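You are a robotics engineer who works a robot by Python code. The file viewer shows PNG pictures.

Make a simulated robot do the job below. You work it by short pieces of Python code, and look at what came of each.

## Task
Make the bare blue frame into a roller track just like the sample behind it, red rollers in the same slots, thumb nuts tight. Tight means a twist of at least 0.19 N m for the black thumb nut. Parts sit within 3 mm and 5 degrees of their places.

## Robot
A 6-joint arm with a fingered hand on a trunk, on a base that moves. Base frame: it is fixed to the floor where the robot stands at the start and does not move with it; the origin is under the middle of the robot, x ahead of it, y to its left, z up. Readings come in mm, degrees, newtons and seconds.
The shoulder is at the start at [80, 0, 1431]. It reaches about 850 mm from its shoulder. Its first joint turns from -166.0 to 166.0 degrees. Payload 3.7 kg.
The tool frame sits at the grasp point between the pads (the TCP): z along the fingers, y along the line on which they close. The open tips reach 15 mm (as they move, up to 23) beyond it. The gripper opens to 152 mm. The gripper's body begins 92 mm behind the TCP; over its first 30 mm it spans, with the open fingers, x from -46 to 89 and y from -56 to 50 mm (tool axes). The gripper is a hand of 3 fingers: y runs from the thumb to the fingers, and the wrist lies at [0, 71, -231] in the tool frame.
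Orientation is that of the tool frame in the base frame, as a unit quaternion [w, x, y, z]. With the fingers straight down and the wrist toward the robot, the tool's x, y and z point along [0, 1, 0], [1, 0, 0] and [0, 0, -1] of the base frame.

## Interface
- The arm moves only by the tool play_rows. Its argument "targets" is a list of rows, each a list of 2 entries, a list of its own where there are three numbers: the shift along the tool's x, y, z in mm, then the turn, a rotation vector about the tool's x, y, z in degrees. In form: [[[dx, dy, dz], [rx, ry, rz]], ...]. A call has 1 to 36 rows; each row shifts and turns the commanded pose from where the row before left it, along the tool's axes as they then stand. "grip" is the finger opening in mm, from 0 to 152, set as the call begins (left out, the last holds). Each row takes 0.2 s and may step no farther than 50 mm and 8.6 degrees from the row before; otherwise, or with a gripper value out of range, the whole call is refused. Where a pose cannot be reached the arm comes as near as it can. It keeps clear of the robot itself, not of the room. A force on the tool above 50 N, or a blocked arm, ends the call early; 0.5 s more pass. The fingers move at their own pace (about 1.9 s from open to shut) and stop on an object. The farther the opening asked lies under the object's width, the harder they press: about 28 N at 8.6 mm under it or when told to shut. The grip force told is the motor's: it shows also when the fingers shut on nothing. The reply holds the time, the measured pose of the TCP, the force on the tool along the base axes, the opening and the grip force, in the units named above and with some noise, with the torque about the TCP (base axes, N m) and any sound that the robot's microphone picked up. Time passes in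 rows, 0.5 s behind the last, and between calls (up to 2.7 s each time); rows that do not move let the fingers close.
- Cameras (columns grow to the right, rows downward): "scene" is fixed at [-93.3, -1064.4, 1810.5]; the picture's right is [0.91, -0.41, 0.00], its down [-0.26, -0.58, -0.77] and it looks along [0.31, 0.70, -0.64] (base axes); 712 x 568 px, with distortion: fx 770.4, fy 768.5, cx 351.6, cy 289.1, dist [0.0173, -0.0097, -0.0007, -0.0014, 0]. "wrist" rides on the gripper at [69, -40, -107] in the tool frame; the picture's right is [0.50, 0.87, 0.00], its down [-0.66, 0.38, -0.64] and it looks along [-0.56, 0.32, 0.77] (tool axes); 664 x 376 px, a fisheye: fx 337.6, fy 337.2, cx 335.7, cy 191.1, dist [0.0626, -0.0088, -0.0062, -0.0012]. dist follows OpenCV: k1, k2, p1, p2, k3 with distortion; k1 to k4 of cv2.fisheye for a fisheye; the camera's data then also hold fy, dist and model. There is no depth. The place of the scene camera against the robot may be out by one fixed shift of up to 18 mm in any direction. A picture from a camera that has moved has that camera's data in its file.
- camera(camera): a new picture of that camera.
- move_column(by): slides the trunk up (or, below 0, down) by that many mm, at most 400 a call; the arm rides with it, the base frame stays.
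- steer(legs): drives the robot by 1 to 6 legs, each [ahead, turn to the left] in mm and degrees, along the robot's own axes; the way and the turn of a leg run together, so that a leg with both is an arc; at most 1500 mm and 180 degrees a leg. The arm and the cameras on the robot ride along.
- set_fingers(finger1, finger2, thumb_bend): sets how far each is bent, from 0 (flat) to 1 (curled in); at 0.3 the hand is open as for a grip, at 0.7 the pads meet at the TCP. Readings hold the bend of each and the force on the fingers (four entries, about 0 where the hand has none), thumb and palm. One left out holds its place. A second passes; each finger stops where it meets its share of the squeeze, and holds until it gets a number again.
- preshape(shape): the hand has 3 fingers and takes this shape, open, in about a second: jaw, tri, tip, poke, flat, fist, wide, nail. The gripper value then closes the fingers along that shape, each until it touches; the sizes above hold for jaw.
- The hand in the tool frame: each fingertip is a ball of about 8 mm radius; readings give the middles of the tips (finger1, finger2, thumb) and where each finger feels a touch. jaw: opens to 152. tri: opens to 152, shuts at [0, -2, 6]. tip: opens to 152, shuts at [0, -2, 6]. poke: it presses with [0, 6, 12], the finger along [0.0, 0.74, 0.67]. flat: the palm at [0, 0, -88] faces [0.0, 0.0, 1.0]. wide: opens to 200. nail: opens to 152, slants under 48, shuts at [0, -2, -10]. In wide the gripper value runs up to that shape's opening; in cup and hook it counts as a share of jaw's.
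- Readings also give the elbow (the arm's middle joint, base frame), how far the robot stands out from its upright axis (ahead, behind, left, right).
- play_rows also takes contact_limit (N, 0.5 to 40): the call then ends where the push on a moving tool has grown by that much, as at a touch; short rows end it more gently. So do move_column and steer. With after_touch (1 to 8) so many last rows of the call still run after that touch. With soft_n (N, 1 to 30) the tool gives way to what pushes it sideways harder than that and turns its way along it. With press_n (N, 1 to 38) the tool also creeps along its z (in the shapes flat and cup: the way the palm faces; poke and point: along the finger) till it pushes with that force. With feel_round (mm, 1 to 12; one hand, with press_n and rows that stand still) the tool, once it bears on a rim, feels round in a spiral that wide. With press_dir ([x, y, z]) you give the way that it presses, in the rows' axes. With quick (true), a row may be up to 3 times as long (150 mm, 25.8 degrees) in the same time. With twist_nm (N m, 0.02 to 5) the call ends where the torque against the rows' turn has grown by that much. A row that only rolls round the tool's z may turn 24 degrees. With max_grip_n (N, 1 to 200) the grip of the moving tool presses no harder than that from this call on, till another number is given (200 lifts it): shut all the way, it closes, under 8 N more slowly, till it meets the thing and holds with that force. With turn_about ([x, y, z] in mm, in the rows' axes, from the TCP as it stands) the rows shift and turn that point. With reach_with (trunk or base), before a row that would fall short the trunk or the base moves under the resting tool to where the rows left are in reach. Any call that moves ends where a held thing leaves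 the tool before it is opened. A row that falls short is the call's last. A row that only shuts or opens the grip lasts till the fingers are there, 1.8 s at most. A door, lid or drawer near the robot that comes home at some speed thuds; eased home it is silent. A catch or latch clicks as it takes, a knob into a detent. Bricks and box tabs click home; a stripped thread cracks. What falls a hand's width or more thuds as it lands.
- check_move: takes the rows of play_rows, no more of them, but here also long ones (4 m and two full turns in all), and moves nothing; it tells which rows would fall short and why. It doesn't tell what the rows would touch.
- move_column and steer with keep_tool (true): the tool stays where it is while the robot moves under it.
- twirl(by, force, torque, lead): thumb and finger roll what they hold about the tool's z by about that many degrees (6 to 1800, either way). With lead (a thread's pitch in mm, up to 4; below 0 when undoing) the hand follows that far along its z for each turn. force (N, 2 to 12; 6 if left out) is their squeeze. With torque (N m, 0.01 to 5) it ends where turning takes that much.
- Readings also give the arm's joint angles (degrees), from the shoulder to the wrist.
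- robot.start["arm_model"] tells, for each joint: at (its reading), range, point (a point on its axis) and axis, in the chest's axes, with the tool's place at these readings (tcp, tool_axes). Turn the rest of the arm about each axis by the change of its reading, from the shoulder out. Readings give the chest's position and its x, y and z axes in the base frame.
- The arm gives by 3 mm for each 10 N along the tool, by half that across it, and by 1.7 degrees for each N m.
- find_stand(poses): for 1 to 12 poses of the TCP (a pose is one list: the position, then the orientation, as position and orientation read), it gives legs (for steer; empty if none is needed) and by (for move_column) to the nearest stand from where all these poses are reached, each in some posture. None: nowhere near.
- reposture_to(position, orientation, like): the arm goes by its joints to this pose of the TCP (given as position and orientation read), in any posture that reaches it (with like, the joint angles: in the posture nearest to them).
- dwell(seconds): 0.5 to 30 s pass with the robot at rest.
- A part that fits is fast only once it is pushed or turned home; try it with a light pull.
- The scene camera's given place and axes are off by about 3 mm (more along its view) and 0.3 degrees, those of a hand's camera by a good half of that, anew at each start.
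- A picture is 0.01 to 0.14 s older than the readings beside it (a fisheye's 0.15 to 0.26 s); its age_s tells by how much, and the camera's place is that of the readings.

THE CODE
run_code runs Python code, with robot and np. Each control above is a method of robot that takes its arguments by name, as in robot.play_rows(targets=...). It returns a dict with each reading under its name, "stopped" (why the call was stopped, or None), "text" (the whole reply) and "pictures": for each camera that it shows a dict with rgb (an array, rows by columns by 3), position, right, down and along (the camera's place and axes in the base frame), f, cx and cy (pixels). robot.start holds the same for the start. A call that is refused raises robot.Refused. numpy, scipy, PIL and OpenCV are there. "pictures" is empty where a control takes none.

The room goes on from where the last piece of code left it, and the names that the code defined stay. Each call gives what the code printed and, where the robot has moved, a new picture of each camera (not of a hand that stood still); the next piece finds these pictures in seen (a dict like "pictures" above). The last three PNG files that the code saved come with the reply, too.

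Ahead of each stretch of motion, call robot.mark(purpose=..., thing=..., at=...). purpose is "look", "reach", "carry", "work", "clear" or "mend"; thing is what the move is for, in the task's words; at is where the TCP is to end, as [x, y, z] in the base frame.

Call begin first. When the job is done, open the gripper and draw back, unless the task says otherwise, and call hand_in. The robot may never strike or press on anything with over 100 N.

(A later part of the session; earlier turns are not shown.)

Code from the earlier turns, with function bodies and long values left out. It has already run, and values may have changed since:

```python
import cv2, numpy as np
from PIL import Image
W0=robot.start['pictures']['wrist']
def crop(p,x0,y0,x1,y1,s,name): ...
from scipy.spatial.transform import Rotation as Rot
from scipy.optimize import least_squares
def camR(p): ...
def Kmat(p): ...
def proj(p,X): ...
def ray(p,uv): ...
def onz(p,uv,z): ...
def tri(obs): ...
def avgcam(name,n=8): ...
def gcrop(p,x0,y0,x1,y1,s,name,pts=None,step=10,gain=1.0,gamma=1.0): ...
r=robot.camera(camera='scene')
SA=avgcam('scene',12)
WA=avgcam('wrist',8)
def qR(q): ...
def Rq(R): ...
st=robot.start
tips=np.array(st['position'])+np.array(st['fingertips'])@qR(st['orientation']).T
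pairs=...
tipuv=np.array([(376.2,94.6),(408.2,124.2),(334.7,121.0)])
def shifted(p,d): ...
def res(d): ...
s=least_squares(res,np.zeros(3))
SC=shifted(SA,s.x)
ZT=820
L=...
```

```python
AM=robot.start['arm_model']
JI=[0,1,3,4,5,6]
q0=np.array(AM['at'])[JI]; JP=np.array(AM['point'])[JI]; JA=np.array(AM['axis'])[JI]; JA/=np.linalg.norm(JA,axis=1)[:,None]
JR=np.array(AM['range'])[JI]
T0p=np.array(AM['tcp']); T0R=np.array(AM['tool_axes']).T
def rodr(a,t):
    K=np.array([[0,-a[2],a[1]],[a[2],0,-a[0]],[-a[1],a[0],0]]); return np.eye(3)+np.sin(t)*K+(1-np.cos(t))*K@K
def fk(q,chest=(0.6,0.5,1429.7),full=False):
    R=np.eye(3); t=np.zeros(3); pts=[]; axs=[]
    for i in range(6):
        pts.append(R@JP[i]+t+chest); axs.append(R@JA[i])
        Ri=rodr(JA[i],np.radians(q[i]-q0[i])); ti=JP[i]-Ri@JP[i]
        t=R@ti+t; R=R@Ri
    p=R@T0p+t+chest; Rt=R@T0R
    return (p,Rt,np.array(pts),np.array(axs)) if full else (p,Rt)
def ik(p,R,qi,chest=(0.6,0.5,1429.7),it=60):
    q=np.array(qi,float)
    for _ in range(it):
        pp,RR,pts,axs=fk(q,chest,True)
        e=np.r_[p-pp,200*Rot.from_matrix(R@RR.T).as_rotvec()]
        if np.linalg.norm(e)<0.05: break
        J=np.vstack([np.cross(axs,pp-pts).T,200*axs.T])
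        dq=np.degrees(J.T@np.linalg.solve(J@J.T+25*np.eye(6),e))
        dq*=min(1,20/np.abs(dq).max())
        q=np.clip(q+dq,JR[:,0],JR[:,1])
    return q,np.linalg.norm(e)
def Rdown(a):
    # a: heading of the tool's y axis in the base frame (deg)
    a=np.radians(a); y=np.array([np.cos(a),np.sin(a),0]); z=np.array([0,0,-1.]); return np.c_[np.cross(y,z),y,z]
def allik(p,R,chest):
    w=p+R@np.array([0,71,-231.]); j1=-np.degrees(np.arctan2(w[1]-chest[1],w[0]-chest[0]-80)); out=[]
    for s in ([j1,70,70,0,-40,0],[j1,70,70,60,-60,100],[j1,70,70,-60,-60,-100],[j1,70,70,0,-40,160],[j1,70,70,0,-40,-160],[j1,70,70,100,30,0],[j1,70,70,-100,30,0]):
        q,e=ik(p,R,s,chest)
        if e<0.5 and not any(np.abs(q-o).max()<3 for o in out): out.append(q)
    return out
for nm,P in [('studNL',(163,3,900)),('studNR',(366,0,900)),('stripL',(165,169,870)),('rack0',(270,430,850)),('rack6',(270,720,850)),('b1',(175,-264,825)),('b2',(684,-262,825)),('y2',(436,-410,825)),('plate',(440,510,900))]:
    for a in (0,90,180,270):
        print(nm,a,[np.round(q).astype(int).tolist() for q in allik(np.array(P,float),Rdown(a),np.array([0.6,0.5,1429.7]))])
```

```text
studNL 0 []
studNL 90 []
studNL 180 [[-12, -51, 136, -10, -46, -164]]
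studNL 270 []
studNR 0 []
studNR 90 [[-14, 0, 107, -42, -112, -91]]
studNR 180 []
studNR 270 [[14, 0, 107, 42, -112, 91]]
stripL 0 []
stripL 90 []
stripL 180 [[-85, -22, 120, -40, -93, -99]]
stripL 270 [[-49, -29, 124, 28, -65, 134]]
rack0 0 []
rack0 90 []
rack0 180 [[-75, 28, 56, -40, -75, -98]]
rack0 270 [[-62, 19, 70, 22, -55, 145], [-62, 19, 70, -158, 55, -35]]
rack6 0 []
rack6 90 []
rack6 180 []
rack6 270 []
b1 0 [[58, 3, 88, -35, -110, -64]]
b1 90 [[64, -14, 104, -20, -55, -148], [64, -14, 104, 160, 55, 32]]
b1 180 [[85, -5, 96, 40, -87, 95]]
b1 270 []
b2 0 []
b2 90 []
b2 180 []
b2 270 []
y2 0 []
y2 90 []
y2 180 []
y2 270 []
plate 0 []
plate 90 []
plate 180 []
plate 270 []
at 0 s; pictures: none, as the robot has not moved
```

```python
def margin(q): return float(np.min(np.minimum(q-JR[:,0],JR[:,1]-q)))
def ik_an(p,R,chest):
    return allik2(p,R,chest)
W0p=JP[4].copy()
wt=T0R.T@(W0p-T0p); print('wrist in tool',wt,'j7 axis in tool',T0R.T@JA[5])
# wrist centre depends on the first three joints only -> analytic
L1=np.linalg.norm((JP[2]-JP[1])-JA[1]*np.dot(JP[2]-JP[1],JA[1])); L2=np.linalg.norm((JP[4]-JP[2])-JA[1]*np.dot(JP[4]-JP[2],JA[1])); print(L1,L2)
def elev(v): return np.degrees(np.arctan2(v[2],np.hypot(v[0],v[1])))
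e1_0=elev(JP[2]-JP[1]); e2_0=elev(JP[4]-JP[2]); print(e1_0,e2_0)
def allik2(p,R,chest,base_h=0):
    w=p+R@wt-chest-np.array([79.9,0,0.1]); r=np.hypot(w[0],w[1]); D=np.linalg.norm(w)
    if D>L1+L2-1e-3: return []
    j1=-np.degrees(np.arctan2(w[1],w[0]))
    g=np.degrees(np.arccos(np.clip((D*D-L1*L1-L2*L2)/(2*L1*L2),-1,1)))
    e1=np.degrees(np.arctan2(w[2],r))+np.degrees(np.arctan2(L2*np.sin(np.radians(g)),L1+L2*np.cos(np.radians(g))))
    j2=q0[1]+(e1_0-e1)*SG; j3=q0[2]+(g-(e1_0-e2_0))
    qq=np.array([j1,j2,j3,0,0,0]); _,R0,pts,axs=fk(qq,chest,True)
    a,b,c=axs[3],axs[4],axs[5]; Rd=R@R0.T
    B=np.c_[a,b,np.cross(a,b)]; M=B.T@Rd@B
    sg=np.sign(np.dot(a,c)); 
    e=Rot.from_matrix(M).as_euler('XYX',degrees=True); out=[]
    for ee in (e,np.array([e[0]+180,-e[1],e[2]+180])):
        ee=(ee+180)%360-180; out.append(np.array([j1,j2,j3,ee[0],ee[1],ee[2]*sg]))
    return out
SG=1
ch=np.array([0.6,0.5,1429.7])
_,_,pts,axs=fk(np.array([0,70,70,0,0,0]),ch,True); print(axs)
print(allik2(np.array([366,0,900.]),Rdown(90),ch))
```

```text
wrist in tool [   0.03   70.73 -230.53] j7 axis in tool [-0.   -0.64  0.77]
343.151220309157 264.0296269641046
-7.265934634813087 -18.459311102183946
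[[ 0.    0.   -1.  ]
 [-0.   -1.   -0.  ]
 [-0.   -1.   -0.  ]
 [ 0.64 -0.    0.77]
 [-0.   -1.   -0.  ]
 [ 0.64 -0.    0.77]]
[array([-13.82,  76.21,  84.73,  99.55, 140.72,  30.06]), array([ -13.82,   76.21,   84.73,  -80.45, -140.72, -149.94])]
at 0 s; pictures: none, as the robot has not moved
```

```python
def allik2(p,R,chest,lim=True):
    chest=np.array(chest,float)
    w=p+R@wt-chest-np.array([79.9,0,0.1]); r=np.hypot(w[0],w[1]); D=np.linalg.norm(w)
    if D>L1+L2-1e-3: return []
    j1=-np.degrees(np.arctan2(w[1],w[0]))
    g=np.degrees(np.arccos(np.clip((D*D-L1*L1-L2*L2)/(2*L1*L2),-1,1)))
    e1=np.degrees(np.arctan2(w[2],r))-np.degrees(np.arctan2(L2*np.sin(np.radians(g)),L1+L2*np.cos(np.radians(g))))
    j2=q0[1]+(e1-e1_0); j3=q0[2]+(g-(e2_0-e1_0))
    qq=np.array([j1,j2,j3,0,0,0]); _,R0,pts,axs=fk(qq,chest,True)
    a,b,c=axs[3],axs[4],axs[5]; Rd=R@R0.T
    B=np.c_[a,b,np.cross(a,b)]; M=B.T@Rd@B
    e=Rot.from_matrix(M).as_euler('XYX',degrees=True); out=[]
    for ee in (e,np.array([e[0]+180,-e[1],e[2]+180])):
        ee=(ee+180)%360-180; q=np.array([j1,j2,j3,*ee])
        if not lim or margin(q)>=0: out.append(q)
    return out
print(allik2(np.array([366,0,900.]),Rdown(90),ch))
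PL=[('studNL',(163,3,900)),('studNR',(366,0,900)),('studFL',(166,335,900)),('studFR',(370,332,900)),('stripL',(165,169,870)),('stripR',(368,166,870)),('slot7',(265,45,850)),('slot1',(267,290,850)),('rack0',(270,430,850)),('rack6',(270,720,850)),('b1',(175,-264,825)),('b2',(684,-262,825)),('y1',(430,-130,835)),('y2',(436,-410,825)),('plate',(440,510,900)),('n2',(621,-150,830))]
print(' '*14+''.join('%4d'%a for a in range(0,360,15)))
for cz in (1470,1380,1300,1220):
  print('chest',cz)
  for nm,P in PL:
    row=''
    for a in range(0,360,15):
        s=[q for q in allik2(np.array(P,float),Rdown(a),[0.6,0.5,cz]) if q[4]<0]
        row+='%4d'%margin(s[0]) if s else '   .'
    print('%-14s'%nm+row)
```

```text
[array([ -13.82,   -0.28,  107.11,  -42.19, -111.64,  -90.69])]
                 0  15  30  45  60  75  90 105 120 135 150 165 180 195 210 225 240 255 270 285 300 315 330 345
chest 1470
studNL           .   .   .   .   .   .   .   5  12  20  20  18  10  18  20  21  14   6   0   .   .   .   .   .
studNR           .   .   .   .   .   1   9  19  28  38  34  14   .  14  34  38  28  18   9   1   .   .   .   .
studFL           5   .   .   .   .   .   .   .   .   .   4  12  21  30  39  33  14   .  12  31  40  31  22  13
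studFR           9  10   .   .   .   .   9  10  14  20  27  35  43  37  18   .   8  28  45  39  31  23  17  12
stripL           .   .   .   .   .   .   .   .   .   1   9  18  28  34  33  29   .  17  32  33  33  22  13   5
stripR           .   .   .   .   .   .   2   9  17  26  35  45  35  15   .  15  36  45  35  26  17   9   2   .
slot7            .   .   .   .   .   0   7  15  24  35  39  37  22   .  28  37  39  33  23  13   6   .   .   .
slot1            7   2   .   .   .   .   0   3   9  15  23  32  41  51  34  12   .  21  41  47  37  28  20  13
rack0            .   .   .   .   .   .   .   .   .   .   .  19  37  46  49  28   3   7  32  51  45  35   .   .
rack6            .   .   .   .   .   .   .   .   .   .   .   .   .   .   .   .   .   .   .   .   .   .   .   .
b1              12  20  28  38  48  49  28   1  12  37  55  44  34  25  17  10   4   0   .   .   .   .   1   6
b2               .   .   .   .   .   .   .   .   .   .   .   .   .   .   .   .   .   .   .   .   .   .   .   .
y1               9  10  13  17  22  29  38  47  51  32   8   1  26  46  50  40  32  24  18  13  11  10   9  10
y2               .   .   .   .   .   .   .   .   .   .   .   .   .   .   .   .   .   .   .   .   .   .   .   .
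plate            .   .   .   .   .   .   .   .   .   .   .   .   .   .   .   .   .   .   .   .   .   .   .   .
n2               .   .   .   .   .   .   .   .   .   .   .   .   .   .   .   .   .   .   .   .   .   .   .   .
chest 1380
studNL           .   .   .   .   .   .   .   .   .   1   0   0   .   0   0   1   .   .   .   .   .   .   .   .
studNR           .   .   .   .   .   .   .   4  13  21  19   9   .   9  19  21  13   4   .   .   .   .   .   .
studFL           .   .   .   .   .   .   .   .   .   .   .   .   6  15  23  25   9   .   8  23  23  16   7   .
studFR           .   .   .   .   .   .   .   .   .   4  12  20  27  28  13   .   4  20  31  24  16   8   1   .
stripL           .   .   .   .   .   .   .   .   .   .   .   3  13  15  13  12   .  11  12  14  16   7   .   .
stripR           .   .   .   .   .   .   .   .   2  11  20  28  27  10   .  10  27  28  20  11   2   .   .   .
slot7            .   .   .   .   .   .   .   0  10  20  18  17  15   .  16  17  18  18   8   .   .   .   .   .
slot1            .   .   .   .   .   .   .   .   .   .   8  16  25  34  25   7   .  14  31  31  22  13   4   .
rack0            9   7   .   .   .   .   .   8   7  10  15  22  30  38  36  19   0   3  22  39  36  28  21  14
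rack6            .   .   .   .   .   .   .   .   .   .   .   .   .   .   .   .   .   .   .   .   .   .   .   .
b1               .   4  13  23  32  33  20   .   7  27  34  29  19   9   1   .   .   .   .   .   .   .   .   .
b2               .   .   .   .   .   .   .   .   .   .   .   .   .   .   .   .   .   .   .   .   .   .   .   .
y1               .   .   .   .   5  13  22  31  39  23   4   .  18  35  33  24  16   7   0   .   .   .   .   .
y2               .   .   .   .   .  26  39  31   9   .  22  43  33   .   .   .   .   .   .   .   .   .   .   .
plate            .   .   .   .   .   .   .   .   .   .   .   .   .   .   .   .   1   .   .   .   .   .   .   .
n2               .   .   .   .   .   .   .   .  22  35  15   .  17  35  20   .   .   .   .   .   .   .   .   .
chest 1300
studNL           .   .   .   .   .   .   .   .   .   .   .   .   .   .   .   .   .   .   .   .   .   .   .   .
studNR           .   .   .   .   .   .   .   .   .   5   7   5   .   5   7   5   .   .   .   .   .   .   .   .
studFL           .   .   .   .   .   .   .   .   .   .   .   .   .   2   8  13   5   .   4  13   8   2   .   .
studFR           .   .   .   .   .   .   .   .   .   .   1   8  14  19   9   .   2  15  17  11   5   .   .   .
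stripL           .   .   .   .   .   .   .   .   .   .   .   .   .   .   .   .   .   .   .   .   1   .   .   .
stripR           .   .   .   .   .   .   .   .   .   .   6  13  19   6   .   6  19  13   6   .   .   .   .   .
slot7            .   .   .   .   .   .   .   .   .   5   3   1   0   .   0   1   3   3   .   .   .   .   .   .
slot1            .   .   .   .   .   .   .   .   .   .   .   4  12  19  19   4   .  10  23  16   9   1   .   .
rack0            .   .   .   .   .   .   .   .   .   .   2  10  17  24  29  14   .   1  17  29  23  16   8   1
rack6            .   .   .   .   .   .   .   .   .   .   .   .   .   .   .   .   .   .   .   .   .   .   .   .
b1               .   .   0   9  18  18  14   .   4  17  19  14   5   .   .   .   .   .   .   .   .   .   .   .
b2               .   .   .   .   .   .   .   .   .   .   .   .   .   .   .   .   .   .   .   .   .   .   .   .
y1               .   .   .   .   .   1   9  17  24  17   2   .  13  26  19  11   3   .   .   .   .   .   .   .
y2               .   .   .  25  30  36  40  23   5   .  15  32  39  33  27  22   .   .   .   .   .   .   .   .
plate            .   .   .   .   .   .   .   .   .   .   .   .   .  34  23   4   .  17  36  21   .   .   .   .
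n2               .   .   .   .   .   .  33  37  43  28  10   .  11  29  43  37  31   .   .   .   .   .   .   .
chest 1220
studNL           .   .   .   .   .   .   .   .   .   .   .   .   .   .   .   .   .   .   .   .   .   .   .   .
studNR           .   .   .   .   .   .   .   .   .   .   .   .   .   .   .   .   .   .   .   .   .   .   .   .
studFL           .   .   .   .   .   .   .   .   .   .   .   .   .   .   .   .   .   .   .   .   .   .   .   .
studFR           .   .   .   .   .   .   .   .   .   .   .   .   2   6   5   .   .   7   4   0   .   .   .   .
stripL           .   .   .   .   .   .   .   .   .   .   .   .   .   .   .   .   .   .   .   .   .   .   .   .
stripR           .   .   .   .   .   .   .   .   .   .   .   .   1   2   .   2   1   .   .   .   .   .   .   .
slot7            .   .   .   .   .   .   .   .   .   .   .   .   .   .   .   .   .   .   .   .   .   .   .   .
slot1            .   .   .   .   .   .   .   .   .   .   .   .   .   3   7   1   .   5   6   1   .   .   .   .
rack0            .   .   .   .   .   .   .   .   .   .   .   .   6  12  17  10   .   .  12  16  11   5   .   .
rack6            .   .   .   .   .   .   .   .   .   .   .   .   .   .   .   .   .   .   .   .   .   .   .   .
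b1               .   .   .   .   2   6   4   .   0   5   5   .   .   .   .   .   .   .   .   .   .   .   .   .
b2               .   .   .   .   .   .   .   .   .   .   .   .   .   .   .   .   .   .   .   .   .   .   .   .
y1               .   .   .   .   .   .   .   4   9  11   .   .   8  10   5   .   .   .   .   .   .   .   .   .
y2               .   3   6  11  17  23  29  18   3   .  11  26  26  20  14   8   4   .   .   .   .   .   .   .
plate            .   .   .   .   .   .   .   .   .   .   .   .  32  34  18   2   .  13  29  33  23   .   .   .
n2               .   .   .   .  12  13  19  24  30  22   7   .   8  23  29  24  18  13  13   .   .   .   .   .
at 0 s; pictures: none, as the robot has not moved
```

```python
axl=[(190.3,201.1),(184.2,189.2),(178,178),(173,167),(167.6,156.9),(162.6,146.7),(157.8,136.7)]
axr=[(273.6,182.6),(265.7,171.4),(258.9,160.6),(251.8,150.5),(245.2,141),(238.6,131.6),(232.5,122.1)]
for z in (850,):
    A=onz(SC,axl,z); B=onz(SC,axr,z); print(np.c_[A,B])
# table edges
print('edge',onz(SC,[(321,541),(230,345),(180,237),(76,8),(650,415),(508,268),(400,154)],820))
# roller ends in the sample from the wrist camera
print('slots L',onz(SC,[(202.5,224.3),(208.3,235),(214.2,246.5),(220.3,258),(226.7,270.5),(233,283),(239.5,296.5)],865))
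print('slots R',onz(SC,[(292,203),(298.8,213.5),(306.5,223.7),(314.2,235),(322,246.3),(330.3,258.3),(338.7,270.8)],865))
def vert(p,uvb,zb,uvt):
    B=onz(p,uvb,zb)[0]; f=lambda z:(proj(p,[B[0],B[1],z[0]])[0]-uvt); s=least_squares(f,[zb+20]); return B,s.x,s.fun
print('wall',vert(SC,(356,305.8),820,(356.2,286.3)))
print('wall',vert(SC,(248,336.3),820,(245.8,316)))
print('stud',vert(SC,(346.7,280.2),865,(346.3,255.5)))
print('stud',vert(SC,(288,194.8),865,(286.5,171.5)))
print('stud',vert(SC,(246,307.5),865,(243,282.5)))
print('rack',vert(SC,(276.5,196.5),820,(276,187)))
print('plate',vert(SC,(306.5,181),820,(305,147)))
print('plate top',onz(SC,[(304,146.3),(279.6,114.8)],912))
print('spacer',vert(SC,(344.7,333.3),820,(344.7,323.9)))
print('block',vert(SC,(413,298),820,(413.5,279.5)))
gcrop(SA,0,0,360,568,2,'a.png',step=50,gamma=0.6)
gcrop(SA,385,180,520,290,9,'b.png',gamma=0.7)
gcrop(SA,320,255,365,315,16,'c.png',gamma=0.7,step=5)
```

```text
[[167.76 418.89 850.   364.89 416.44 850.  ]
 [168.09 473.04 850.   364.71 471.24 850.  ]
 [167.44 526.65 850.   366.35 525.52 850.  ]
 [169.15 580.47 850.   366.28 579.11 850.  ]
 [168.98 632.7  850.   366.38 631.42 850.  ]
 [169.84 687.12 850.   366.33 685.24 850.  ]
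 [170.96 742.53 850.   367.64 741.17 850.  ]]
edge [[ 114.18 -478.02  820.  ]
 [ 116.07  -34.56  820.  ]
 [ 118.35  335.73  820.  ]
 [ 135.57 1840.4   820.  ]
 [ 706.1  -484.32  820.  ]
 [ 709.56  -49.36  820.  ]
 [ 718.06  460.34  820.  ]]
slots L [[163.58 297.76 865.  ]
 [163.92 255.03 865.  ]
 [163.65 211.07 865.  ]
 [163.76 168.59 865.  ]
 [163.46 124.37 865.  ]
 [163.    81.97 865.  ]
 [162.01  38.23 865.  ]]
slots R [[365.97 296.95 865.  ]
 [364.77 252.42 865.  ]
 [365.76 209.75 865.  ]
 [365.25 164.9  865.  ]
 [364.94 121.66 865.  ]
 [364.66  77.46 865.  ]
 [363.94  33.43 865.  ]]
wall (array([373.04, -29.2 , 820.  ]), array([869.48]), array([-0.1, -0. ]))
wall (array([153.59, -25.81, 820.  ]), array([870.76]), array([-0.2 ,  0.02]))
stud (array([366.39,   0.12, 865.  ]), array([925.23]), array([ 0.27, -0.  ]))
stud (array([369.62, 331.72, 865.  ]), array([925.3]), array([ 0.03, -0.  ]))
stud (array([163.27,   2.99, 865.  ]), array([925.11]), array([ 0.08, -0.01]))
rack (array([364.93, 402.37, 820.  ]), array([846.03]), array([-0.21,  0.02]))
plate (array([454.13, 437.29, 820.  ]), array([912.38]), array([-0.01,  0.  ]))
plate top [[453.47 441.92 912.  ]
 [455.95 613.75 912.  ]]
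spacer (array([321.21, -92.14, 820.  ]), array([843.86]), array([-0.07,  0.  ]))
block (array([485.47, -53.9 , 820.  ]), array([867.04]), array([0.74, 0.05]))
at 0 s; pictures: a.png, b.png, c.png
```

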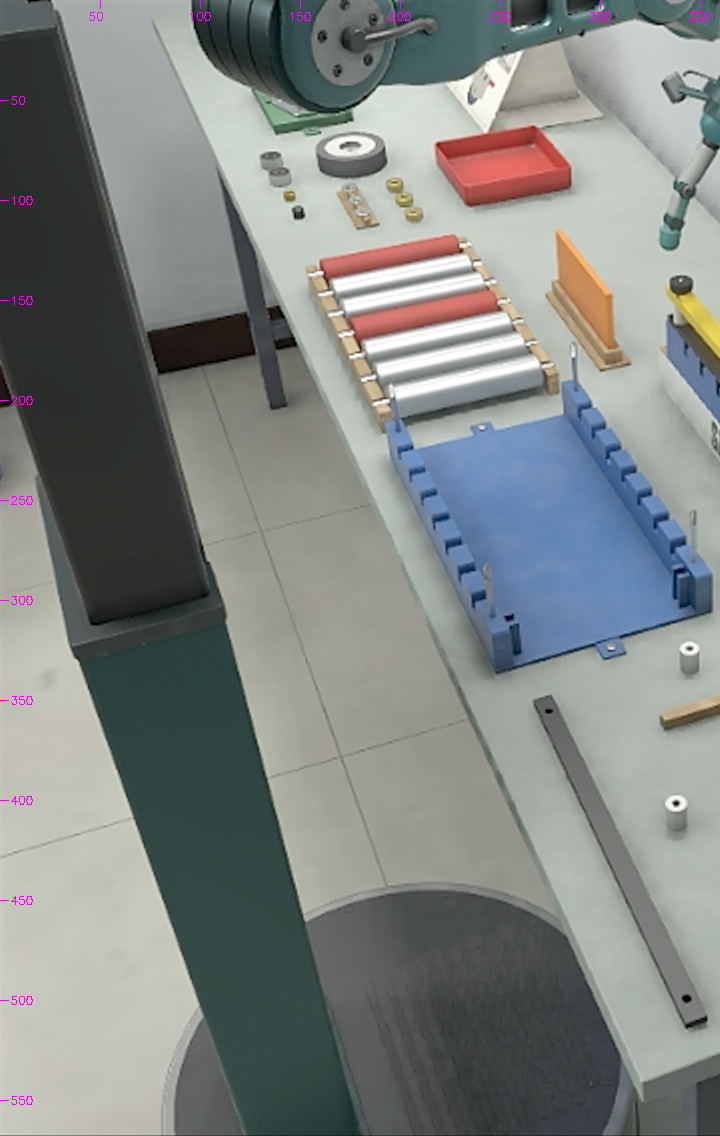

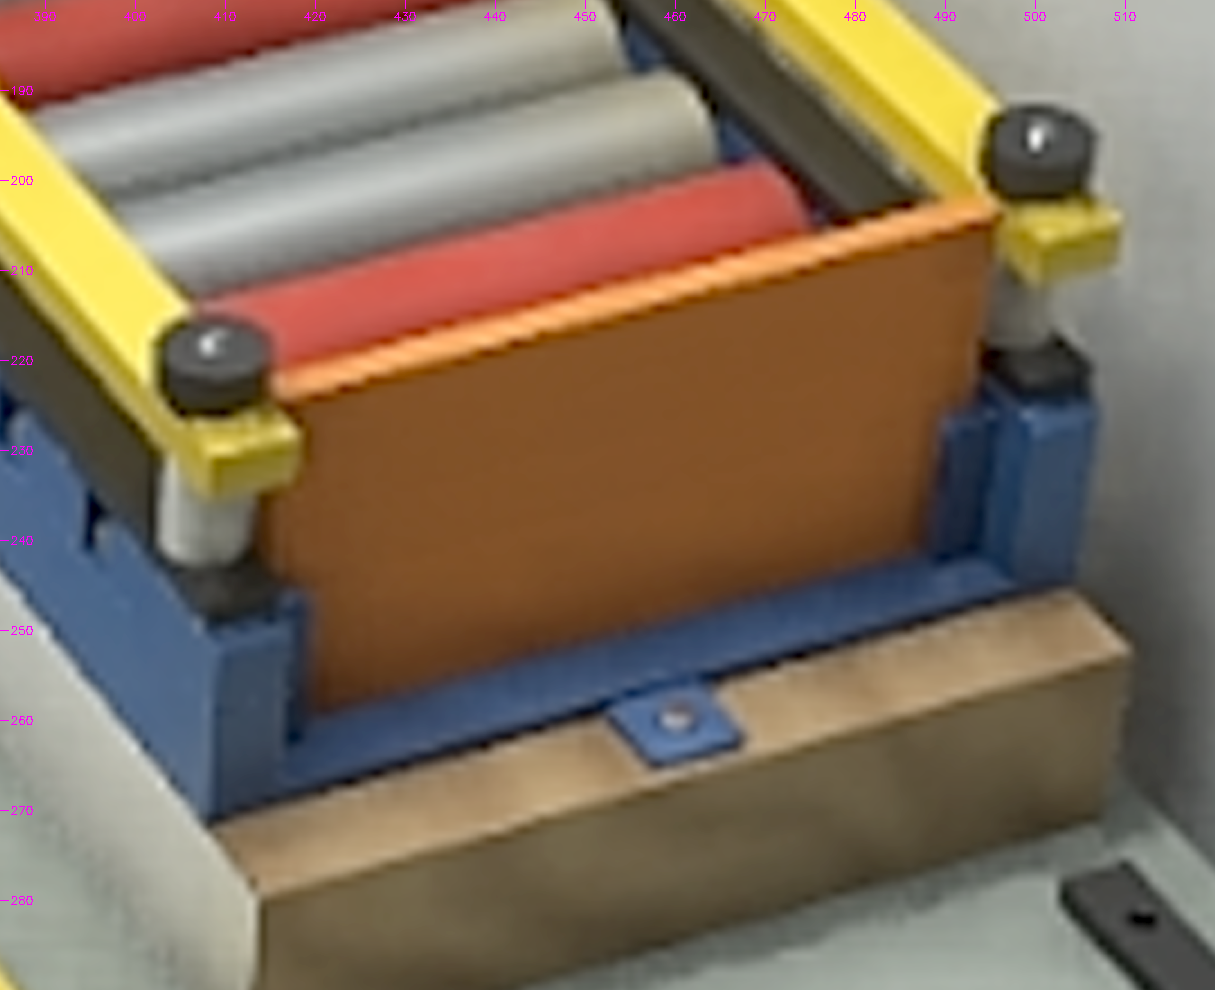

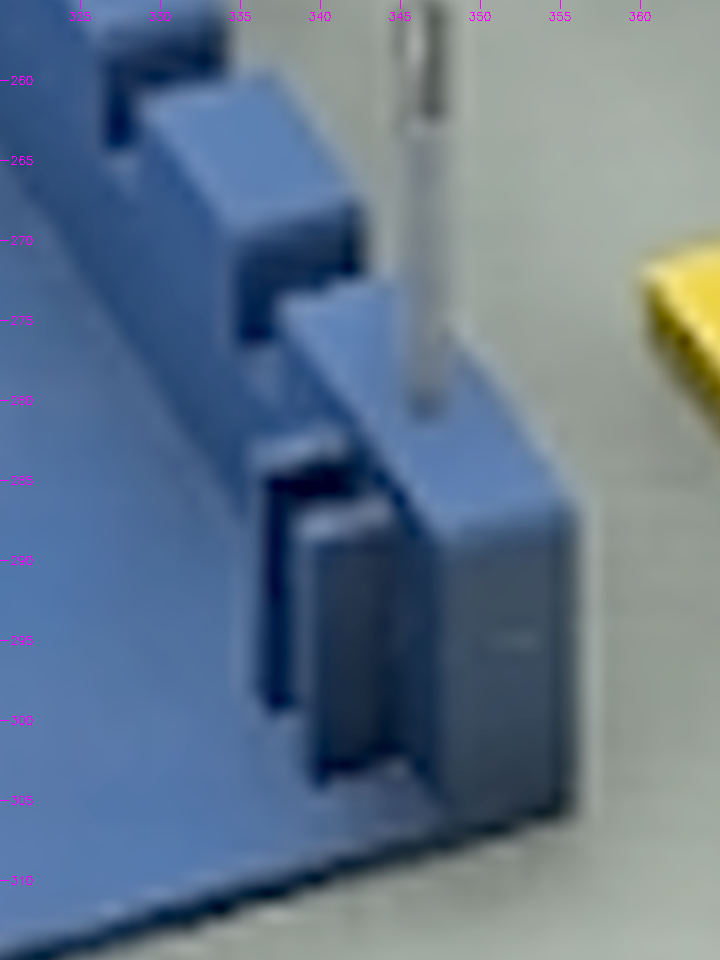

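```python
def Rtilt(a,t):
    # heading a; then lean about the tool's x axis by t (t>0: the wrist leans toward the tool's +y side)
    return Rdown(a)@rodr(np.array([1.,0,0]),np.radians(t))
print(Rtilt(270,-30)@wt)
def mg(P,R,sh,cz,h=0):
    # margin for shoulder at sh (xy), base heading h
    Rz=rodr(np.array([0,0,1.]),np.radians(-h)); base=np.array([sh[0]-80*np.cos(np.radians(h)),sh[1]-80*np.sin(np.radians(h)),0])
    s=[q for q in allik2(Rz@(np.array(P,float)-base),Rz@R,[0,0,cz],lim=False) if q[4]<0]
    if not s: return -99,None
    q=s[0]; m=np.minimum(q-JR[:,0],JR[:,1]-q); m[2]=min(q[2]-20,JR[2,1]-q[2])
    return float(m.min()),q
import itertools
for hd,tl in ((270,-28),(270,0),(90,28),(90,-28)):
    poses=[((267,y,z),Rdown(hd)) for y in (417,580,742) for z in (855,900)]+[((266,335,965),Rdown(hd))]+[((265,y,z),Rtilt(hd,tl)) for y in (35,166,297) for z in (860,930)]
    best=[]
    for sx,sy,cz in itertools.product((0,40,80,120),range(100,650,50),(1380,1410,1440,1470)):
        best.append((min(mg(P,R,(sx,sy),cz,45)[0] for P,R in poses),sx,sy,cz))
    best.sort(reverse=True); print(hd,tl,[(round(b[0]),)+b[1:] for b in best[:10]])
# trunk
for uv in [(40,329),(113,311),(18,239)]:
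    for z in (820,900,1000): print(uv,z,onz(SC,uv,z)[0])
print('base top', [onz(SC,[(82,555),(214,441),(316,545)],z) for z in (200,300)])
```

```text
[  0.03  54.01 235.01]
270 -28 [(3, 0, 300, 1470), (1, 40, 300, 1470), (1, 80, 250, 1470), (0, 120, 250, 1470), (0, 80, 300, 1470), (-1, 120, 300, 1470), (-3, 0, 300, 1440), (-3, 0, 350, 1470), (-5, 40, 250, 1440), (-5, 40, 300, 1440)]
270 0 [(-10, 0, 300, 1470), (-11, 0, 350, 1470), (-15, 40, 300, 1470), (-15, 40, 350, 1470), (-16, 0, 300, 1440), (-16, 0, 350, 1440), (-19, 80, 300, 1470), (-19, 80, 350, 1470), (-19, 80, 400, 1470), (-19, 80, 250, 1470)]
90 28 [(-3, 0, 450, 1470), (-5, 0, 500, 1470), (-7, 40, 450, 1470), (-9, 0, 450, 1440), (-9, 40, 500, 1470), (-9, 40, 550, 1470), (-11, 0, 400, 1440), (-11, 0, 500, 1440), (-11, 0, 550, 1440), (-11, 80, 450, 1470)]
90 -28 [(-11, 0, 400, 1440), (-13, 80, 400, 1470), (-15, 40, 400, 1440), (-16, 0, 400, 1410), (-16, 120, 400, 1470), (-17, 80, 450, 1440), (-18, 80, 400, 1440), (-19, 40, 450, 1410), (-20, 40, 400, 1410), (-20, 0, 450, 1380)]
(40, 329) 820 [-195.58  153.08  820.  ]
(40, 329) 900 [-187.79   54.67  900.  ]
(40, 329) 1000 [-178.05  -68.33 1000.  ]
(113, 311) 820 [-61.27 148.94 820.  ]
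(113, 311) 900 [-64.36  50.88 900.  ]
(113, 311) 1000 [ -68.23  -71.71 1000.  ]
(18, 239) 820 [-202.06  470.65  820.  ]
(18, 239) 900 [-193.74  346.5   900.  ]
(18, 239) 1000 [-183.34  191.31 1000.  ]
base top [array([[-264.91,   80.6 ,  200.  ],
       [ 104.49,  277.14,  200.  ],
       [ 233.84, -116.81,  200.  ]]), array([[-254.61,    9.57,  300.  ],
       [  91.79,  193.88,  300.  ],
       [ 213.1 , -175.56,  300.  ]])]
at 0 s; pictures: none, as the robot has not moved
```

```python
RY=[418,472,526,580,633,687,742]; SY={1:297,2:253,3:210,4:166,5:122,6:79,7:35}
def scan(poses,xs,ys,czs,h=45,n=6):
    best=[(min(mg(P,R,(sx,sy),cz,h)[0] for P,R in poses),sx,sy,cz) for sx,sy,cz in itertools.product(xs,ys,czs)]
    best.sort(reverse=True); return [(round(b[0]),)+b[1:] for b in best[:n]]
def rp(rs,ss,tl=-28):
    return [((267,RY[r],z),Rdown(270)) for r in rs for z in (855,900)]+[((266,335,965),Rtilt(270,-14))]+[((265,SY[s],z),Rtilt(270,tl)) for s in ss for z in (860,930)]
print(scan(rp((0,3),(7,4)),(0,40,80),range(0,400,30),(1400,1430,1460)))
print(scan(rp((4,6),(3,1)),(0,40,80),range(200,600,30),(1400,1430,1460)))
print(scan(rp((0,6),(7,1),-38),(0,40,80),range(200,600,30),(1400,1430,1460)))
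STUD={'NL':(163,3),'NR':(366,0),'FL':(166,335),'FR':(370,332)}
def yawrange(P,sh,cz,h=0):
    ok=np.array([mg(P,Rdown(a),sh,cz,h)[0]>3 for a in range(0,360,10)]); b=0;c=0
    for v in np.r_[ok,ok]:
        c=c+1 if v else 0; b=max(b,c)
    return min(b,36)*10
for sh in [(80,0),(80,-100),(120,-100),(120,-150),(80,-150),(40,-100),(0,0),(0,-100),(0,160),(80,160),(160,-150)]:
    print(sh,[max((yawrange((*STUD[k],920),sh,cz),cz) for cz in (1420,1450,1478)) for k in STUD],
      'stripL',[round(mg((165,169,z),Rdown(180),sh,1470)[0]) for z in (880,950)],
      'b2',max([cz for cz in range(1100,1480,10) if mg((684,-262,830),Rdown(180),sh,cz)[0]>0],default=0),
      'n3',max([cz for cz in range(1100,1480,10) if mg((621,-209,835),Rdown(160),sh,cz)[0]>0],default=0),
      'b1',[round(mg((175,-264,z),Rdown(180),sh,1470)[0]) for z in (830,950)])
```

```text
[(8, 80, 90, 1460), (6, 80, 120, 1460), (5, 0, 120, 1460), (5, 40, 120, 1460), (4, 0, 150, 1460), (4, 80, 150, 1460)]
[(8, 80, 260, 1460), (7, 40, 260, 1460), (6, 80, 290, 1460), (4, 40, 290, 1460), (4, 0, 290, 1460), (3, 80, 230, 1430)]
[(8, 80, 260, 1460), (7, 40, 260, 1460), (6, 80, 290, 1460), (4, 40, 290, 1460), (4, 0, 290, 1460), (2, 80, 320, 1460)]
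(80, 0) [(150, 1478), (90, 1478), (100, 1478), (160, 1478)] stripL [27, 15] b2 1180 n3 0 b1 [34, 14]
(80, -100) [(80, 1478), (100, 1478), (150, 1478), (100, 1420)] stripL [24, 12] b2 1290 n3 1430 b1 [38, 18]
(120, -100) [(80, 1478), (90, 1478), (140, 1478), (120, 1420)] stripL [18, 7] b2 1370 n3 1470 b1 [29, 9]
(120, -150) [(90, 1478), (100, 1478), (130, 1420), (80, 1420)] stripL [20, 8] b2 1390 n3 1470 b1 [30, 11]
(80, -150) [(90, 1478), (90, 1478), (130, 1420), (70, 1420)] stripL [24, 13] b2 1320 n3 1440 b1 [38, 14]
(40, -100) [(90, 1478), (100, 1478), (130, 1478), (80, 1420)] stripL [29, 17] b2 1170 n3 1370 b1 [46, 20]
(0, 0) [(90, 1478), (100, 1478), (100, 1478), (120, 1420)] stripL [37, 22] b2 0 n3 0 b1 [44, 23]
(0, -100) [(90, 1478), (100, 1478), (140, 1450), (60, 1420)] stripL [34, 22] b2 0 n3 1290 b1 [49, 22]
(0, 160) [(90, 1478), (110, 1478), (90, 1478), (110, 1478)] stripL [0, -2] b2 0 n3 0 b1 [13, 27]
(80, 160) [(90, 1478), (100, 1478), (90, 1478), (100, 1478)] stripL [19, 9] b2 0 n3 1210 b1 [21, 19]
(160, -150) [(90, 1478), (90, 1478), (140, 1420), (90, 1420)] stripL [15, 4] b2 1440 n3 1470 b1 [18, -2]
at 0 s; pictures: none, as the robot has not moved
```

```python
sh=(46,261);h=80
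for cz in (1430,1460):
    print('cz',cz)
    for r in range(7): print(' r',r,[ (t,np.round(mg((267,RY[r],852),Rtilt(270,t),sh,cz,h)[1]).astype(int).tolist() if mg((267,RY[r],852),Rtilt(270,t),sh,cz,h)[1] is not None else None) for t in (0,)])
    for s in range(1,8): print(' s',s,[ (t,z,np.round(mg((265,SY[s],z),Rtilt(270,t),sh,cz,h)[1]).astype(int).tolist()) for t,z in ((-28,860),(-28,920),(-38,860),(-38,920))])
    print(' over',np.round(mg((266,335,965),Rtilt(270,-14),sh,cz,h)[1]))
    print(' plate',[np.round(mg(P,Rdown(a),sh,cz,h)[1]) for P,a in [((455,528,895),180),((455,528,960),180),((265,3,900),90),((265,3,980),90)]])
def state(r=None):
    global ST
    if r is not None: ST=r
    return np.array(ST['position'],float),qR(ST['orientation'])
ST=robot.start
def rows_from(p0,R0,poses):
    rows=[];p=np.array(p0,float);R=R0
    for pp,RR in poses:
        rows.append([(R.T@(pp-p)).tolist(),np.degrees(Rot.from_matrix(R.T@RR).as_rotvec()).tolist()]); p=np.array(pp,float);R=RR
    return rows
p,R=state()
print(robot.check_move(targets=rows_from(p,R,[(np.array([400,300,1030.]),Rdown(325)),(np.array([300,330,1020.]),Rdown(295)),(np.array([267,418,960.]),Rdown(270))]))['text'])
```

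```text
cz 1430
 r 0 [(0, [59, -10, 107, 37, -82, 111])]
 r 1 [(0, [48, -6, 103, 34, -75, 120])]
 r 2 [(0, [39, -1, 97, 31, -70, 128])]
 r 3 [(0, [32, 6, 89, 28, -66, 133])]
 r 4 [(0, [26, 13, 80, 26, -61, 138])]
 r 5 [(0, [22, 22, 67, 24, -55, 140])]
 r 6 [(0, [18, 33, 47, 25, -46, 140])]
 s 1 [(-28, 860, [60, -11, 110, 11, -95, 112]), (-28, 920, [60, -9, 122, 12, -108, 115]), (-38, 860, [51, -8, 105, 2, -96, 119]), (-38, 920, [51, -7, 117, 2, -109, 120])]
 s 2 [(-28, 860, [70, -13, 112, 12, -97, 101]), (-28, 920, [70, -11, 124, 13, -110, 104]), (-38, 860, [60, -11, 108, 2, -96, 110]), (-38, 920, [60, -10, 120, 2, -109, 110])]
 s 3 [(-28, 860, [81, -13, 112, 12, -99, 91]), (-28, 920, [81, -12, 124, 13, -112, 94]), (-38, 860, [71, -13, 110, 2, -96, 99]), (-38, 920, [71, -12, 122, 2, -110, 100])]
 s 4 [(-28, 860, [93, -12, 112, 12, -102, 80]), (-28, 920, [93, -11, 124, 13, -115, 83]), (-38, 860, [82, -13, 110, 2, -97, 88]), (-38, 920, [82, -12, 122, 2, -110, 88])]
 s 5 [(-28, 860, [103, -10, 110, 11, -104, 69]), (-28, 920, [103, -9, 122, 12, -117, 72]), (-38, 860, [94, -12, 109, 2, -97, 77]), (-38, 920, [94, -11, 121, 2, -110, 77])]
 s 6 [(-28, 860, [112, -7, 107, 11, -106, 60]), (-28, 920, [112, -5, 118, 12, -119, 63]), (-38, 860, [104, -10, 107, 2, -98, 67]), (-38, 920, [104, -9, 119, 2, -111, 67])]
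 s 7 [(-28, 860, [119, -3, 102, 10, -107, 53]), (-28, 920, [119, -1, 114, 11, -120, 55]), (-38, 860, [113, -7, 104, 2, -98, 58]), (-38, 920, [113, -5, 116, 2, -111, 58])]
 over [  64.   -7.  131.   28. -114.  119.]
 plate [array([  42.,   23.,   73.,  -26.,  -66., -137.]), array([  42.,   24.,   86.,  -24.,  -78., -143.]), array([ 121.,   -1.,  108.,  -30.,  -80., -132.]), array([ 121.,    3.,  122.,  -29.,  -95., -141.])]
cz 1460
 r 0 [(0, [59, -10, 100, 38, -76, 107])]
 r 1 [(0, [48, -6, 96, 35, -70, 116])]
 r 2 [(0, [39, 0, 90, 32, -65, 124])]
 r 3 [(0, [32, 6, 82, 30, -60, 130])]
 r 4 [(0, [26, 14, 72, 28, -55, 134])]
 r 5 [(0, [22, 23, 58, 27, -48, 136])]
 r 6 [(0, [18, 37, 31, 31, -36, 132])]
 s 1 [(-28, 860, [60, -11, 104, 11, -89, 111]), (-28, 920, [60, -10, 116, 11, -102, 113]), (-38, 860, [51, -8, 98, 2, -90, 119]), (-38, 920, [51, -8, 112, 2, -103, 120])]
 s 2 [(-28, 860, [70, -13, 105, 12, -91, 100]), (-28, 920, [70, -12, 118, 12, -103, 103]), (-38, 860, [60, -11, 101, 2, -90, 110]), (-38, 920, [60, -11, 114, 2, -103, 110])]
 s 3 [(-28, 860, [81, -13, 106, 12, -93, 89]), (-28, 920, [81, -13, 119, 12, -106, 92]), (-38, 860, [71, -13, 103, 2, -90, 99]), (-38, 920, [71, -13, 116, 2, -103, 100])]
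 s 4 [(-28, 860, [93, -12, 105, 12, -95, 78]), (-28, 920, [93, -12, 118, 12, -108, 81]), (-38, 860, [82, -13, 103, 2, -90, 88]), (-38, 920, [82, -13, 116, 2, -103, 88])]
 s 5 [(-28, 860, [103, -10, 103, 11, -98, 68]), (-28, 920, [103, -10, 116, 12, -110, 71]), (-38, 860, [94, -12, 102, 2, -91, 76]), (-38, 920, [94, -12, 115, 2, -104, 77])]
 s 6 [(-28, 860, [112, -7, 100, 10, -99, 59]), (-28, 920, [112, -6, 113, 11, -112, 62]), (-38, 860, [104, -10, 100, 2, -91, 66]), (-38, 920, [104, -10, 113, 2, -104, 67])]
 s 7 [(-28, 860, [119, -2, 96, 9, -101, 52]), (-28, 920, [119, -2, 108, 10, -114, 54]), (-38, 860, [113, -6, 97, 2, -92, 58]), (-38, 920, [113, -6, 110, 2, -105, 58])]
 over [  64.   -9.  126.   26. -108.  116.]
 plate [array([  42.,   24.,   66.,  -28.,  -59., -134.]), array([  42.,   24.,   80.,  -25.,  -72., -141.]), array([ 121.,   -2.,  102.,  -31.,  -74., -129.]), array([ 121.,    1.,  117.,  -29.,  -89., -138.])]
would fall short: row 1, 2, 3 (row 1: joint 3, 5 at its end (1 is at the shoulder); short by 154.0 mm and 34.0 degrees; another posture of the arm reaches the last pose; with reach_with the robot looks for a place from which the rows are in reach)
fingertips at the last pose, as now bent (base frame): [[341.0, 376.0, 955.0], [195.0, 376.0, 955.0], [268.0, 502.0, 954.0]]
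at 0 s; pictures: scene, wrist
```

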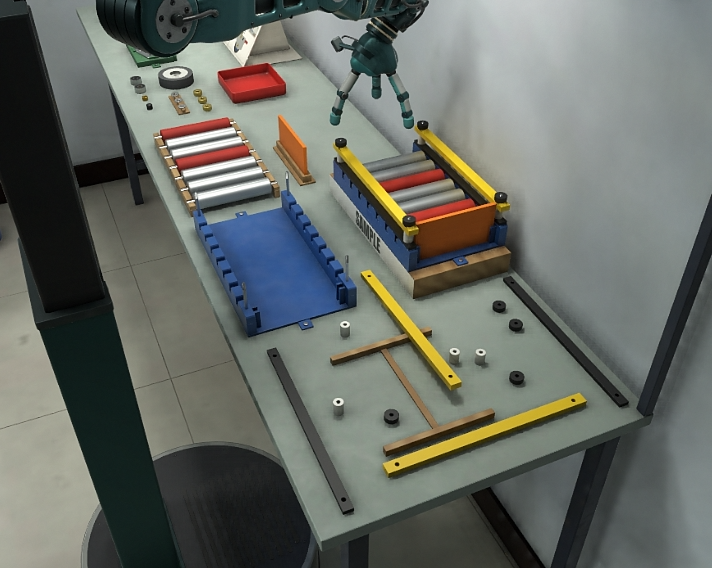

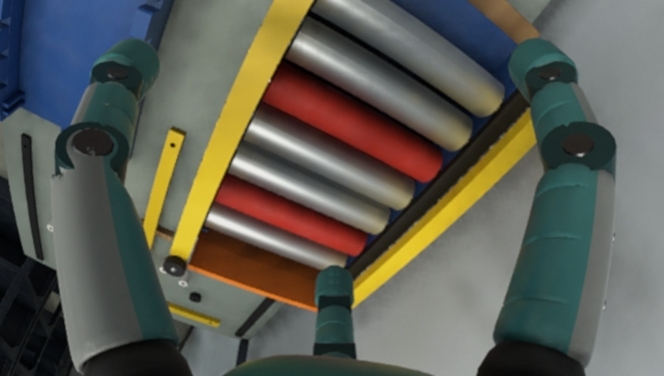

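```python
from scipy.spatial.transform import Slerp
def chest_frame():
    return np.array(ST['chest position'],float), np.array(ST['chest axes'],float).T
def ikq(P,R,dz=0):
    c,A=chest_frame(); c=c+np.array([0,0,dz])
    s=[q for q in allik2(A.T@(np.array(P,float)-c),A.T@R,[0,0,0],lim=False) if q[4]<0]
    return s[0] if s else None
def fkq(q,dz=0):
    c,A=chest_frame(); p,R,pts,_=fk(q,np.zeros(3),True); return A@p+c+[0,0,dz],A@R,pts@A.T+c+[0,0,dz]
def curq(): return np.array(ST['joint angles'],float)[JI]
def slerp(Ra,Rb,t): return Ra@Rot.from_rotvec(Rot.from_matrix(Ra.T@Rb).as_rotvec()*t).as_matrix()
def ang(Ra,Rb): return np.degrees(np.linalg.norm(Rot.from_matrix(Ra.T@Rb).as_rotvec()))
def dense(wps,blend=30):
    # polyline through (p,R) with rounded corners
    wps=[(np.array(p,float),R) for p,R in wps]; out=[]
    def lerp(a,b,t): return (a[0]+(b[0]-a[0])*t,slerp(a[1],b[1],t))
    prev=wps[0]; out.append(prev)
    for i in range(1,len(wps)):
        a,b=wps[i-1],wps[i]
        if i<len(wps)-1:
            c=wps[i+1]; bl=blend[i-1] if hasattr(blend,'__len__') else blend
            ta=min(.5,bl/max(np.linalg.norm(b[0]-a[0]),1e-6)); tc=min(.5,bl/max(np.linalg.norm(c[0]-b[0]),1e-6))
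            s=lerp(b,a,ta); e=lerp(b,c,tc)
            out+=[lerp(prev,s,t) for t in np.linspace(0,1,21)[1:]]
            out+=[lerp(lerp(s,b,t),lerp(b,e,t),t) for t in np.linspace(0,1,16)[1:]]; prev=e
        else: out+=[lerp(prev,b,t) for t in np.linspace(0,1,21)[1:]]
    return out
def sample(D,step=40,astep=7.5,ease=True):
    ds=[max(np.linalg.norm(b[0]-a[0])/step,ang(a[1],b[1])/astep) for a,b in zip(D,D[1:])]; s=np.r_[0,np.cumsum(ds)]; Ltot=s[-1]
    if ease:
        n=1
        while True:
            w=np.minimum(1,np.minimum((np.arange(n)+1)/3,(n-np.arange(n))/3.0))
            if w.sum()>=Ltot: break
            n+=1
    else: n=max(1,int(np.ceil(Ltot-1e-6))); w=np.ones(n)
    ss=np.cumsum(w)/w.sum()*Ltot; out=[]
    for v in ss:
        i=min(max(np.searchsorted(s,v)-1,0),len(ds)-1); t=(v-s[i])/max(ds[i],1e-12); t=min(max(t,0),1)
        out.append((D[i][0]+(D[i+1][0]-D[i][0])*t,slerp(D[i][1],D[i+1][1],t)))
    return out
def audit(poses,dz=0,verbose=False):
    qs=[ikq(p,R,dz) for p,R in poses]
    if verbose:
        for (p,R),q in zip(poses,qs): print(p.round(0),'tilt %.0f'%np.degrees(np.arccos(-R[2,2].clip(-1,1))),None if q is None else q.round(0))
    if any(q is None for q in qs): return -99,999,0
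    Q=np.array(qs); el=min(fkq(q,dz)[2][2][2] for q in qs)
    return round(min(margin(q) for q in qs),1),round(float(np.abs(np.diff(Q,axis=0)).max()) if len(Q)>1 else 0,1),round(el)
def brief(r):
    R=qR(r['orientation']); 
    print('t',r['time_s'],'stop',r['stopped'],'| p',r['position'],'hd %.2f'%(np.degrees(np.arctan2(R[1,0],R[0,0]))-90),'z',R[:,2].round(3).tolist(),'| F',r['ft_force'],'M',r['moment'],'| w',r['gripper_width'],'gf',r['finger_force'],r['finger forces'],'| cz',r['chest position'][2])
    extra=[l for l in r['text'].split('\n') if l.split(':')[0] not in r]
    if extra: print('   ',extra)
LOG=[]
def do(r):
    state(r); brief(r); LOG.append({k:v for k,v in r.items() if k!='pictures'}); return r
def go(wps,step=40,astep=7.5,blend=30,ease=True,dry=False,tail=0,minm=1.0,start=None,**kw):
    p,R=state() if start is None else start
    poses=sample(dense([(p,R)]+list(wps),blend),step,astep,ease); a=audit(poses,verbose=(dry==2))
    rows=rows_from(p,R,poses)+[[[0,0,0],[0,0,0]]]*tail
    if dry: print('rows',len(rows),'audit',a); return rows
    assert a[0]>=minm and a[1]<30 and len(rows)<=36,(a,len(rows))
    return do(robot.play_rows(targets=rows,**kw))
qa=curq(); print(qa,fkq(qa)[0],state()[0])
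qb=ikq((300,440,975),Rdown(270),35); print(qb)
for t in np.linspace(0,1,9):
    p_,R_,_=fkq(qa+(qb-qa)*t,35); print(p_.round(0),R_[:,2].round(2),np.degrees(np.arctan2(R_[1,0],R_[0,0]))-90)
```

```text
[ -25.4   76.9    2.3   17.8 -115.2   27.8] [ 543.76  254.   1072.44] [ 542.4  253.8 1072.3]
[-59.24  23.49  82.82  20.27 -71.65 148.85]
[ 544.  254. 1107.] [ 0.  0. -1.] -0.057641212801328834
[ 550.  280. 1076.] [ 0.12 -0.1  -0.99] -10.05949383941251
[ 545.  307. 1051.] [ 0.2  -0.17 -0.96] -21.362693446911933
[ 527.  333. 1029.] [ 0.25 -0.23 -0.94] -33.14743313137047
[ 497.  358. 1010.] [ 0.25 -0.25 -0.93] -44.986146382087725
[458. 381. 994.] [ 0.23 -0.25 -0.94] -56.832075496947596
[411. 403. 981.] [ 0.17 -0.2  -0.96] -68.63660103290975
[358. 423. 974.] [ 0.1  -0.12 -0.99] -79.96698703598734
[300. 440. 975.] [-0.  0. -1.] -89.99800211564305
at 0 s; pictures: none, as the robot has not moved
```

```python
p_,R_=np.array(robot.start['position']),qR(robot.start['orientation'])
CT=R_.T@(W0['position']-p_); CR=camR(W0)@R_; print(CT,CR)
def vcam(P,R):
    q=dict(W0); q['position']=np.array(P)+R@CT; M=CR@R.T; q['right'],q['down'],q['along']=M; return q
KP={k:(*v,930) for k,v in STUD.items()}; KP.update({'r0L':(168,419,850),'r0R':(365,417,850),'r1L':(168,473,850),'r1R':(365,471,850),'s7L':(163,37,870),'s7R':(365,35,870),'s1L':(163,297,870),'s1R':(365,297,870)})
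qb=ikq((320,470,1000),Rdown(272),35); print(qb)
for t in np.linspace(0,1,9):
    p_,R_,_=fkq(qa+(qb-qa)*t,35); print(p_.round(0),R_[:,2].round(2),round(np.degrees(np.arctan2(R_[1,0],R_[0,0]))-90))
    if t>0.4: print('    ',{k:proj(vcam(p_,R_),v)[0].round(0).tolist() for k,v in KP.items()})
for hh,d in [(0,0),(40,0),(80,0),(80,90),(80,185)]:
    b=np.array([np.cos(np.radians(hh)),np.sin(np.radians(hh))]); print(hh,d,mg((320,470,1000),Rdown(272),b*(80+d),1465,hh))
```

```text
[  70.15  -39.75 -107.26] [[ 0.5   0.87  0.  ]
 [-0.66  0.38 -0.64]
 [-0.56  0.32  0.77]]
[-58.75  30.96  75.5   21.68 -72.63 146.57]
[ 544.  254. 1107.] [ 0.  0. -1.] 0
[ 551.  282. 1082.] [ 0.12 -0.09 -0.99] -10
[ 547.  310. 1061.] [ 0.2  -0.16 -0.97] -21
[ 532.  338. 1044.] [ 0.24 -0.21 -0.95] -32
[ 506.  366. 1029.] [ 0.25 -0.24 -0.94] -44
     {'NL': [166.0, 346.0], 'NR': [279.0, 312.0], 'FL': [-20.0, 254.0], 'FR': [129.0, 175.0], 'r0L': [-52.0, 143.0], 'r0R': [80.0, 38.0], 'r1L': [-83.0, 108.0], 'r1R': [43.0, -18.0], 's7L': [151.0, 307.0], 's7R': [261.0, 269.0], 's1L': [19.0, 226.0], 's1R': [155.0, 154.0]}
[ 470.  394. 1016.] [ 0.23 -0.23 -0.95] -56
     {'NL': [256.0, 363.0], 'NR': [363.0, 316.0], 'FL': [73.0, 303.0], 'FR': [220.0, 210.0], 'r0L': [23.0, 203.0], 'r0R': [146.0, 87.0], 'r1L': [-18.0, 175.0], 'r1R': [99.0, 38.0], 's7L': [238.0, 327.0], 's7R': [342.0, 277.0], 's1L': [105.0, 270.0], 's1R': [235.0, 185.0]}
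[ 426.  421. 1006.] [ 0.17 -0.19 -0.97] -67
     {'NL': [349.0, 365.0], 'NR': [455.0, 309.0], 'FL': [172.0, 321.0], 'FR': [322.0, 214.0], 'r0L': [113.0, 230.0], 'r0R': [232.0, 103.0], 'r1L': [68.0, 206.0], 'r1R': [181.0, 60.0], 's7L': [329.0, 331.0], 's7R': [430.0, 272.0], 's1L': [200.0, 287.0], 's1R': [326.0, 189.0]}
[ 376.  446. 1000.] [ 0.1  -0.11 -0.99] -78
     {'NL': [444.0, 359.0], 'NR': [552.0, 294.0], 'FL': [271.0, 317.0], 'FR': [429.0, 193.0], 'r0L': [206.0, 229.0], 'r0R': [326.0, 88.0], 'r1L': [161.0, 208.0], 'r1R': [272.0, 49.0], 's7L': [422.0, 325.0], 's7R': [525.0, 256.0], 's1L': [295.0, 282.0], 's1R': [425.0, 172.0]}
[ 320.  470. 1000.] [-0.  0. -1.] -88
     {'NL': [540.0, 347.0], 'NR': [655.0, 273.0], 'FL': [369.0, 296.0], 'FR': [544.0, 149.0], 'r0L': [300.0, 206.0], 'r0R': [425.0, 46.0], 'r1L': [252.0, 184.0], 'r1R': [367.0, 7.0], 's7L': [517.0, 310.0], 's7R': [626.0, 233.0], 's1L': [391.0, 262.0], 's1R': [529.0, 134.0]}
0 0 (25.529070102934554, array([-58.72,  31.08,  75.2 ,  21.71, -72.49, 146.47]))
40 0 (28.888844993014857, array([-13.1 ,  25.35,  85.18,  24.33, -78.48, 143.11]))
80 0 (34.70701976588765, array([ 33.91,  27.06,  82.26,  27.93, -80.29, 136.55]))
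80 90 (24.95142822017641, array([ 41.63,  15.31, 101.2 ,  31.17, -90.05, 133.9 ]))
80 185 (15.965822077979723, array([ 53.4 ,   5.2 , 115.21,  36.29, -99.03, 127.43]))
at 0 s; pictures: none, as the robot has not moved
```

```python
robot.mark(purpose='reach',thing='grey roller',at=[267,418,852])
do(robot.move_column(by=35))
qa=curq(); qb=ikq((320,470,1000),Rdown(272))
JW=[fkq(qa+(qb-qa)*t)[:2] for t in np.linspace(0,1,11)]
r=go(JW[1:8],blend=15,minm=-1,grip=60)
print(r['fingertips'],r['joint angles'],r['pictures'].keys())
V={}
V['in1']=avgcam('wrist',6); 
gcrop(V['in1'],0,0,664,376,2,'a.png',step=50)
```

```text
t 1.1 stop None | p [544.1, 253.2, 1108.6] hd -0.00 z [-0.001, 0.001, -1.0] | F [0.0, 0.4, 0.8] M [-0.01, -0.04, -0.04] | w 151.9 gf 0.1 [0.0, 0.1, 0.0, 0.0, 0.1, 0.0] | cz 1465.4
Traceback (most recent call last):
  File "code14", line 6, in <module>
    r=go(JW[1:8],blend=15,minm=-1,grip=60)
  File "code12", line 63, in go
    assert a[0]>=minm and a[1]<30 and len(rows)<=36,(a,len(rows))
           ^^^^^^^^^^^^^^^^^^^^^^^^^^^^^^^^^^^^^^^^
AssertionError: ((-10.0, 8.5, 1247), 12)
at 1 s; pictures: scene, wrist
```

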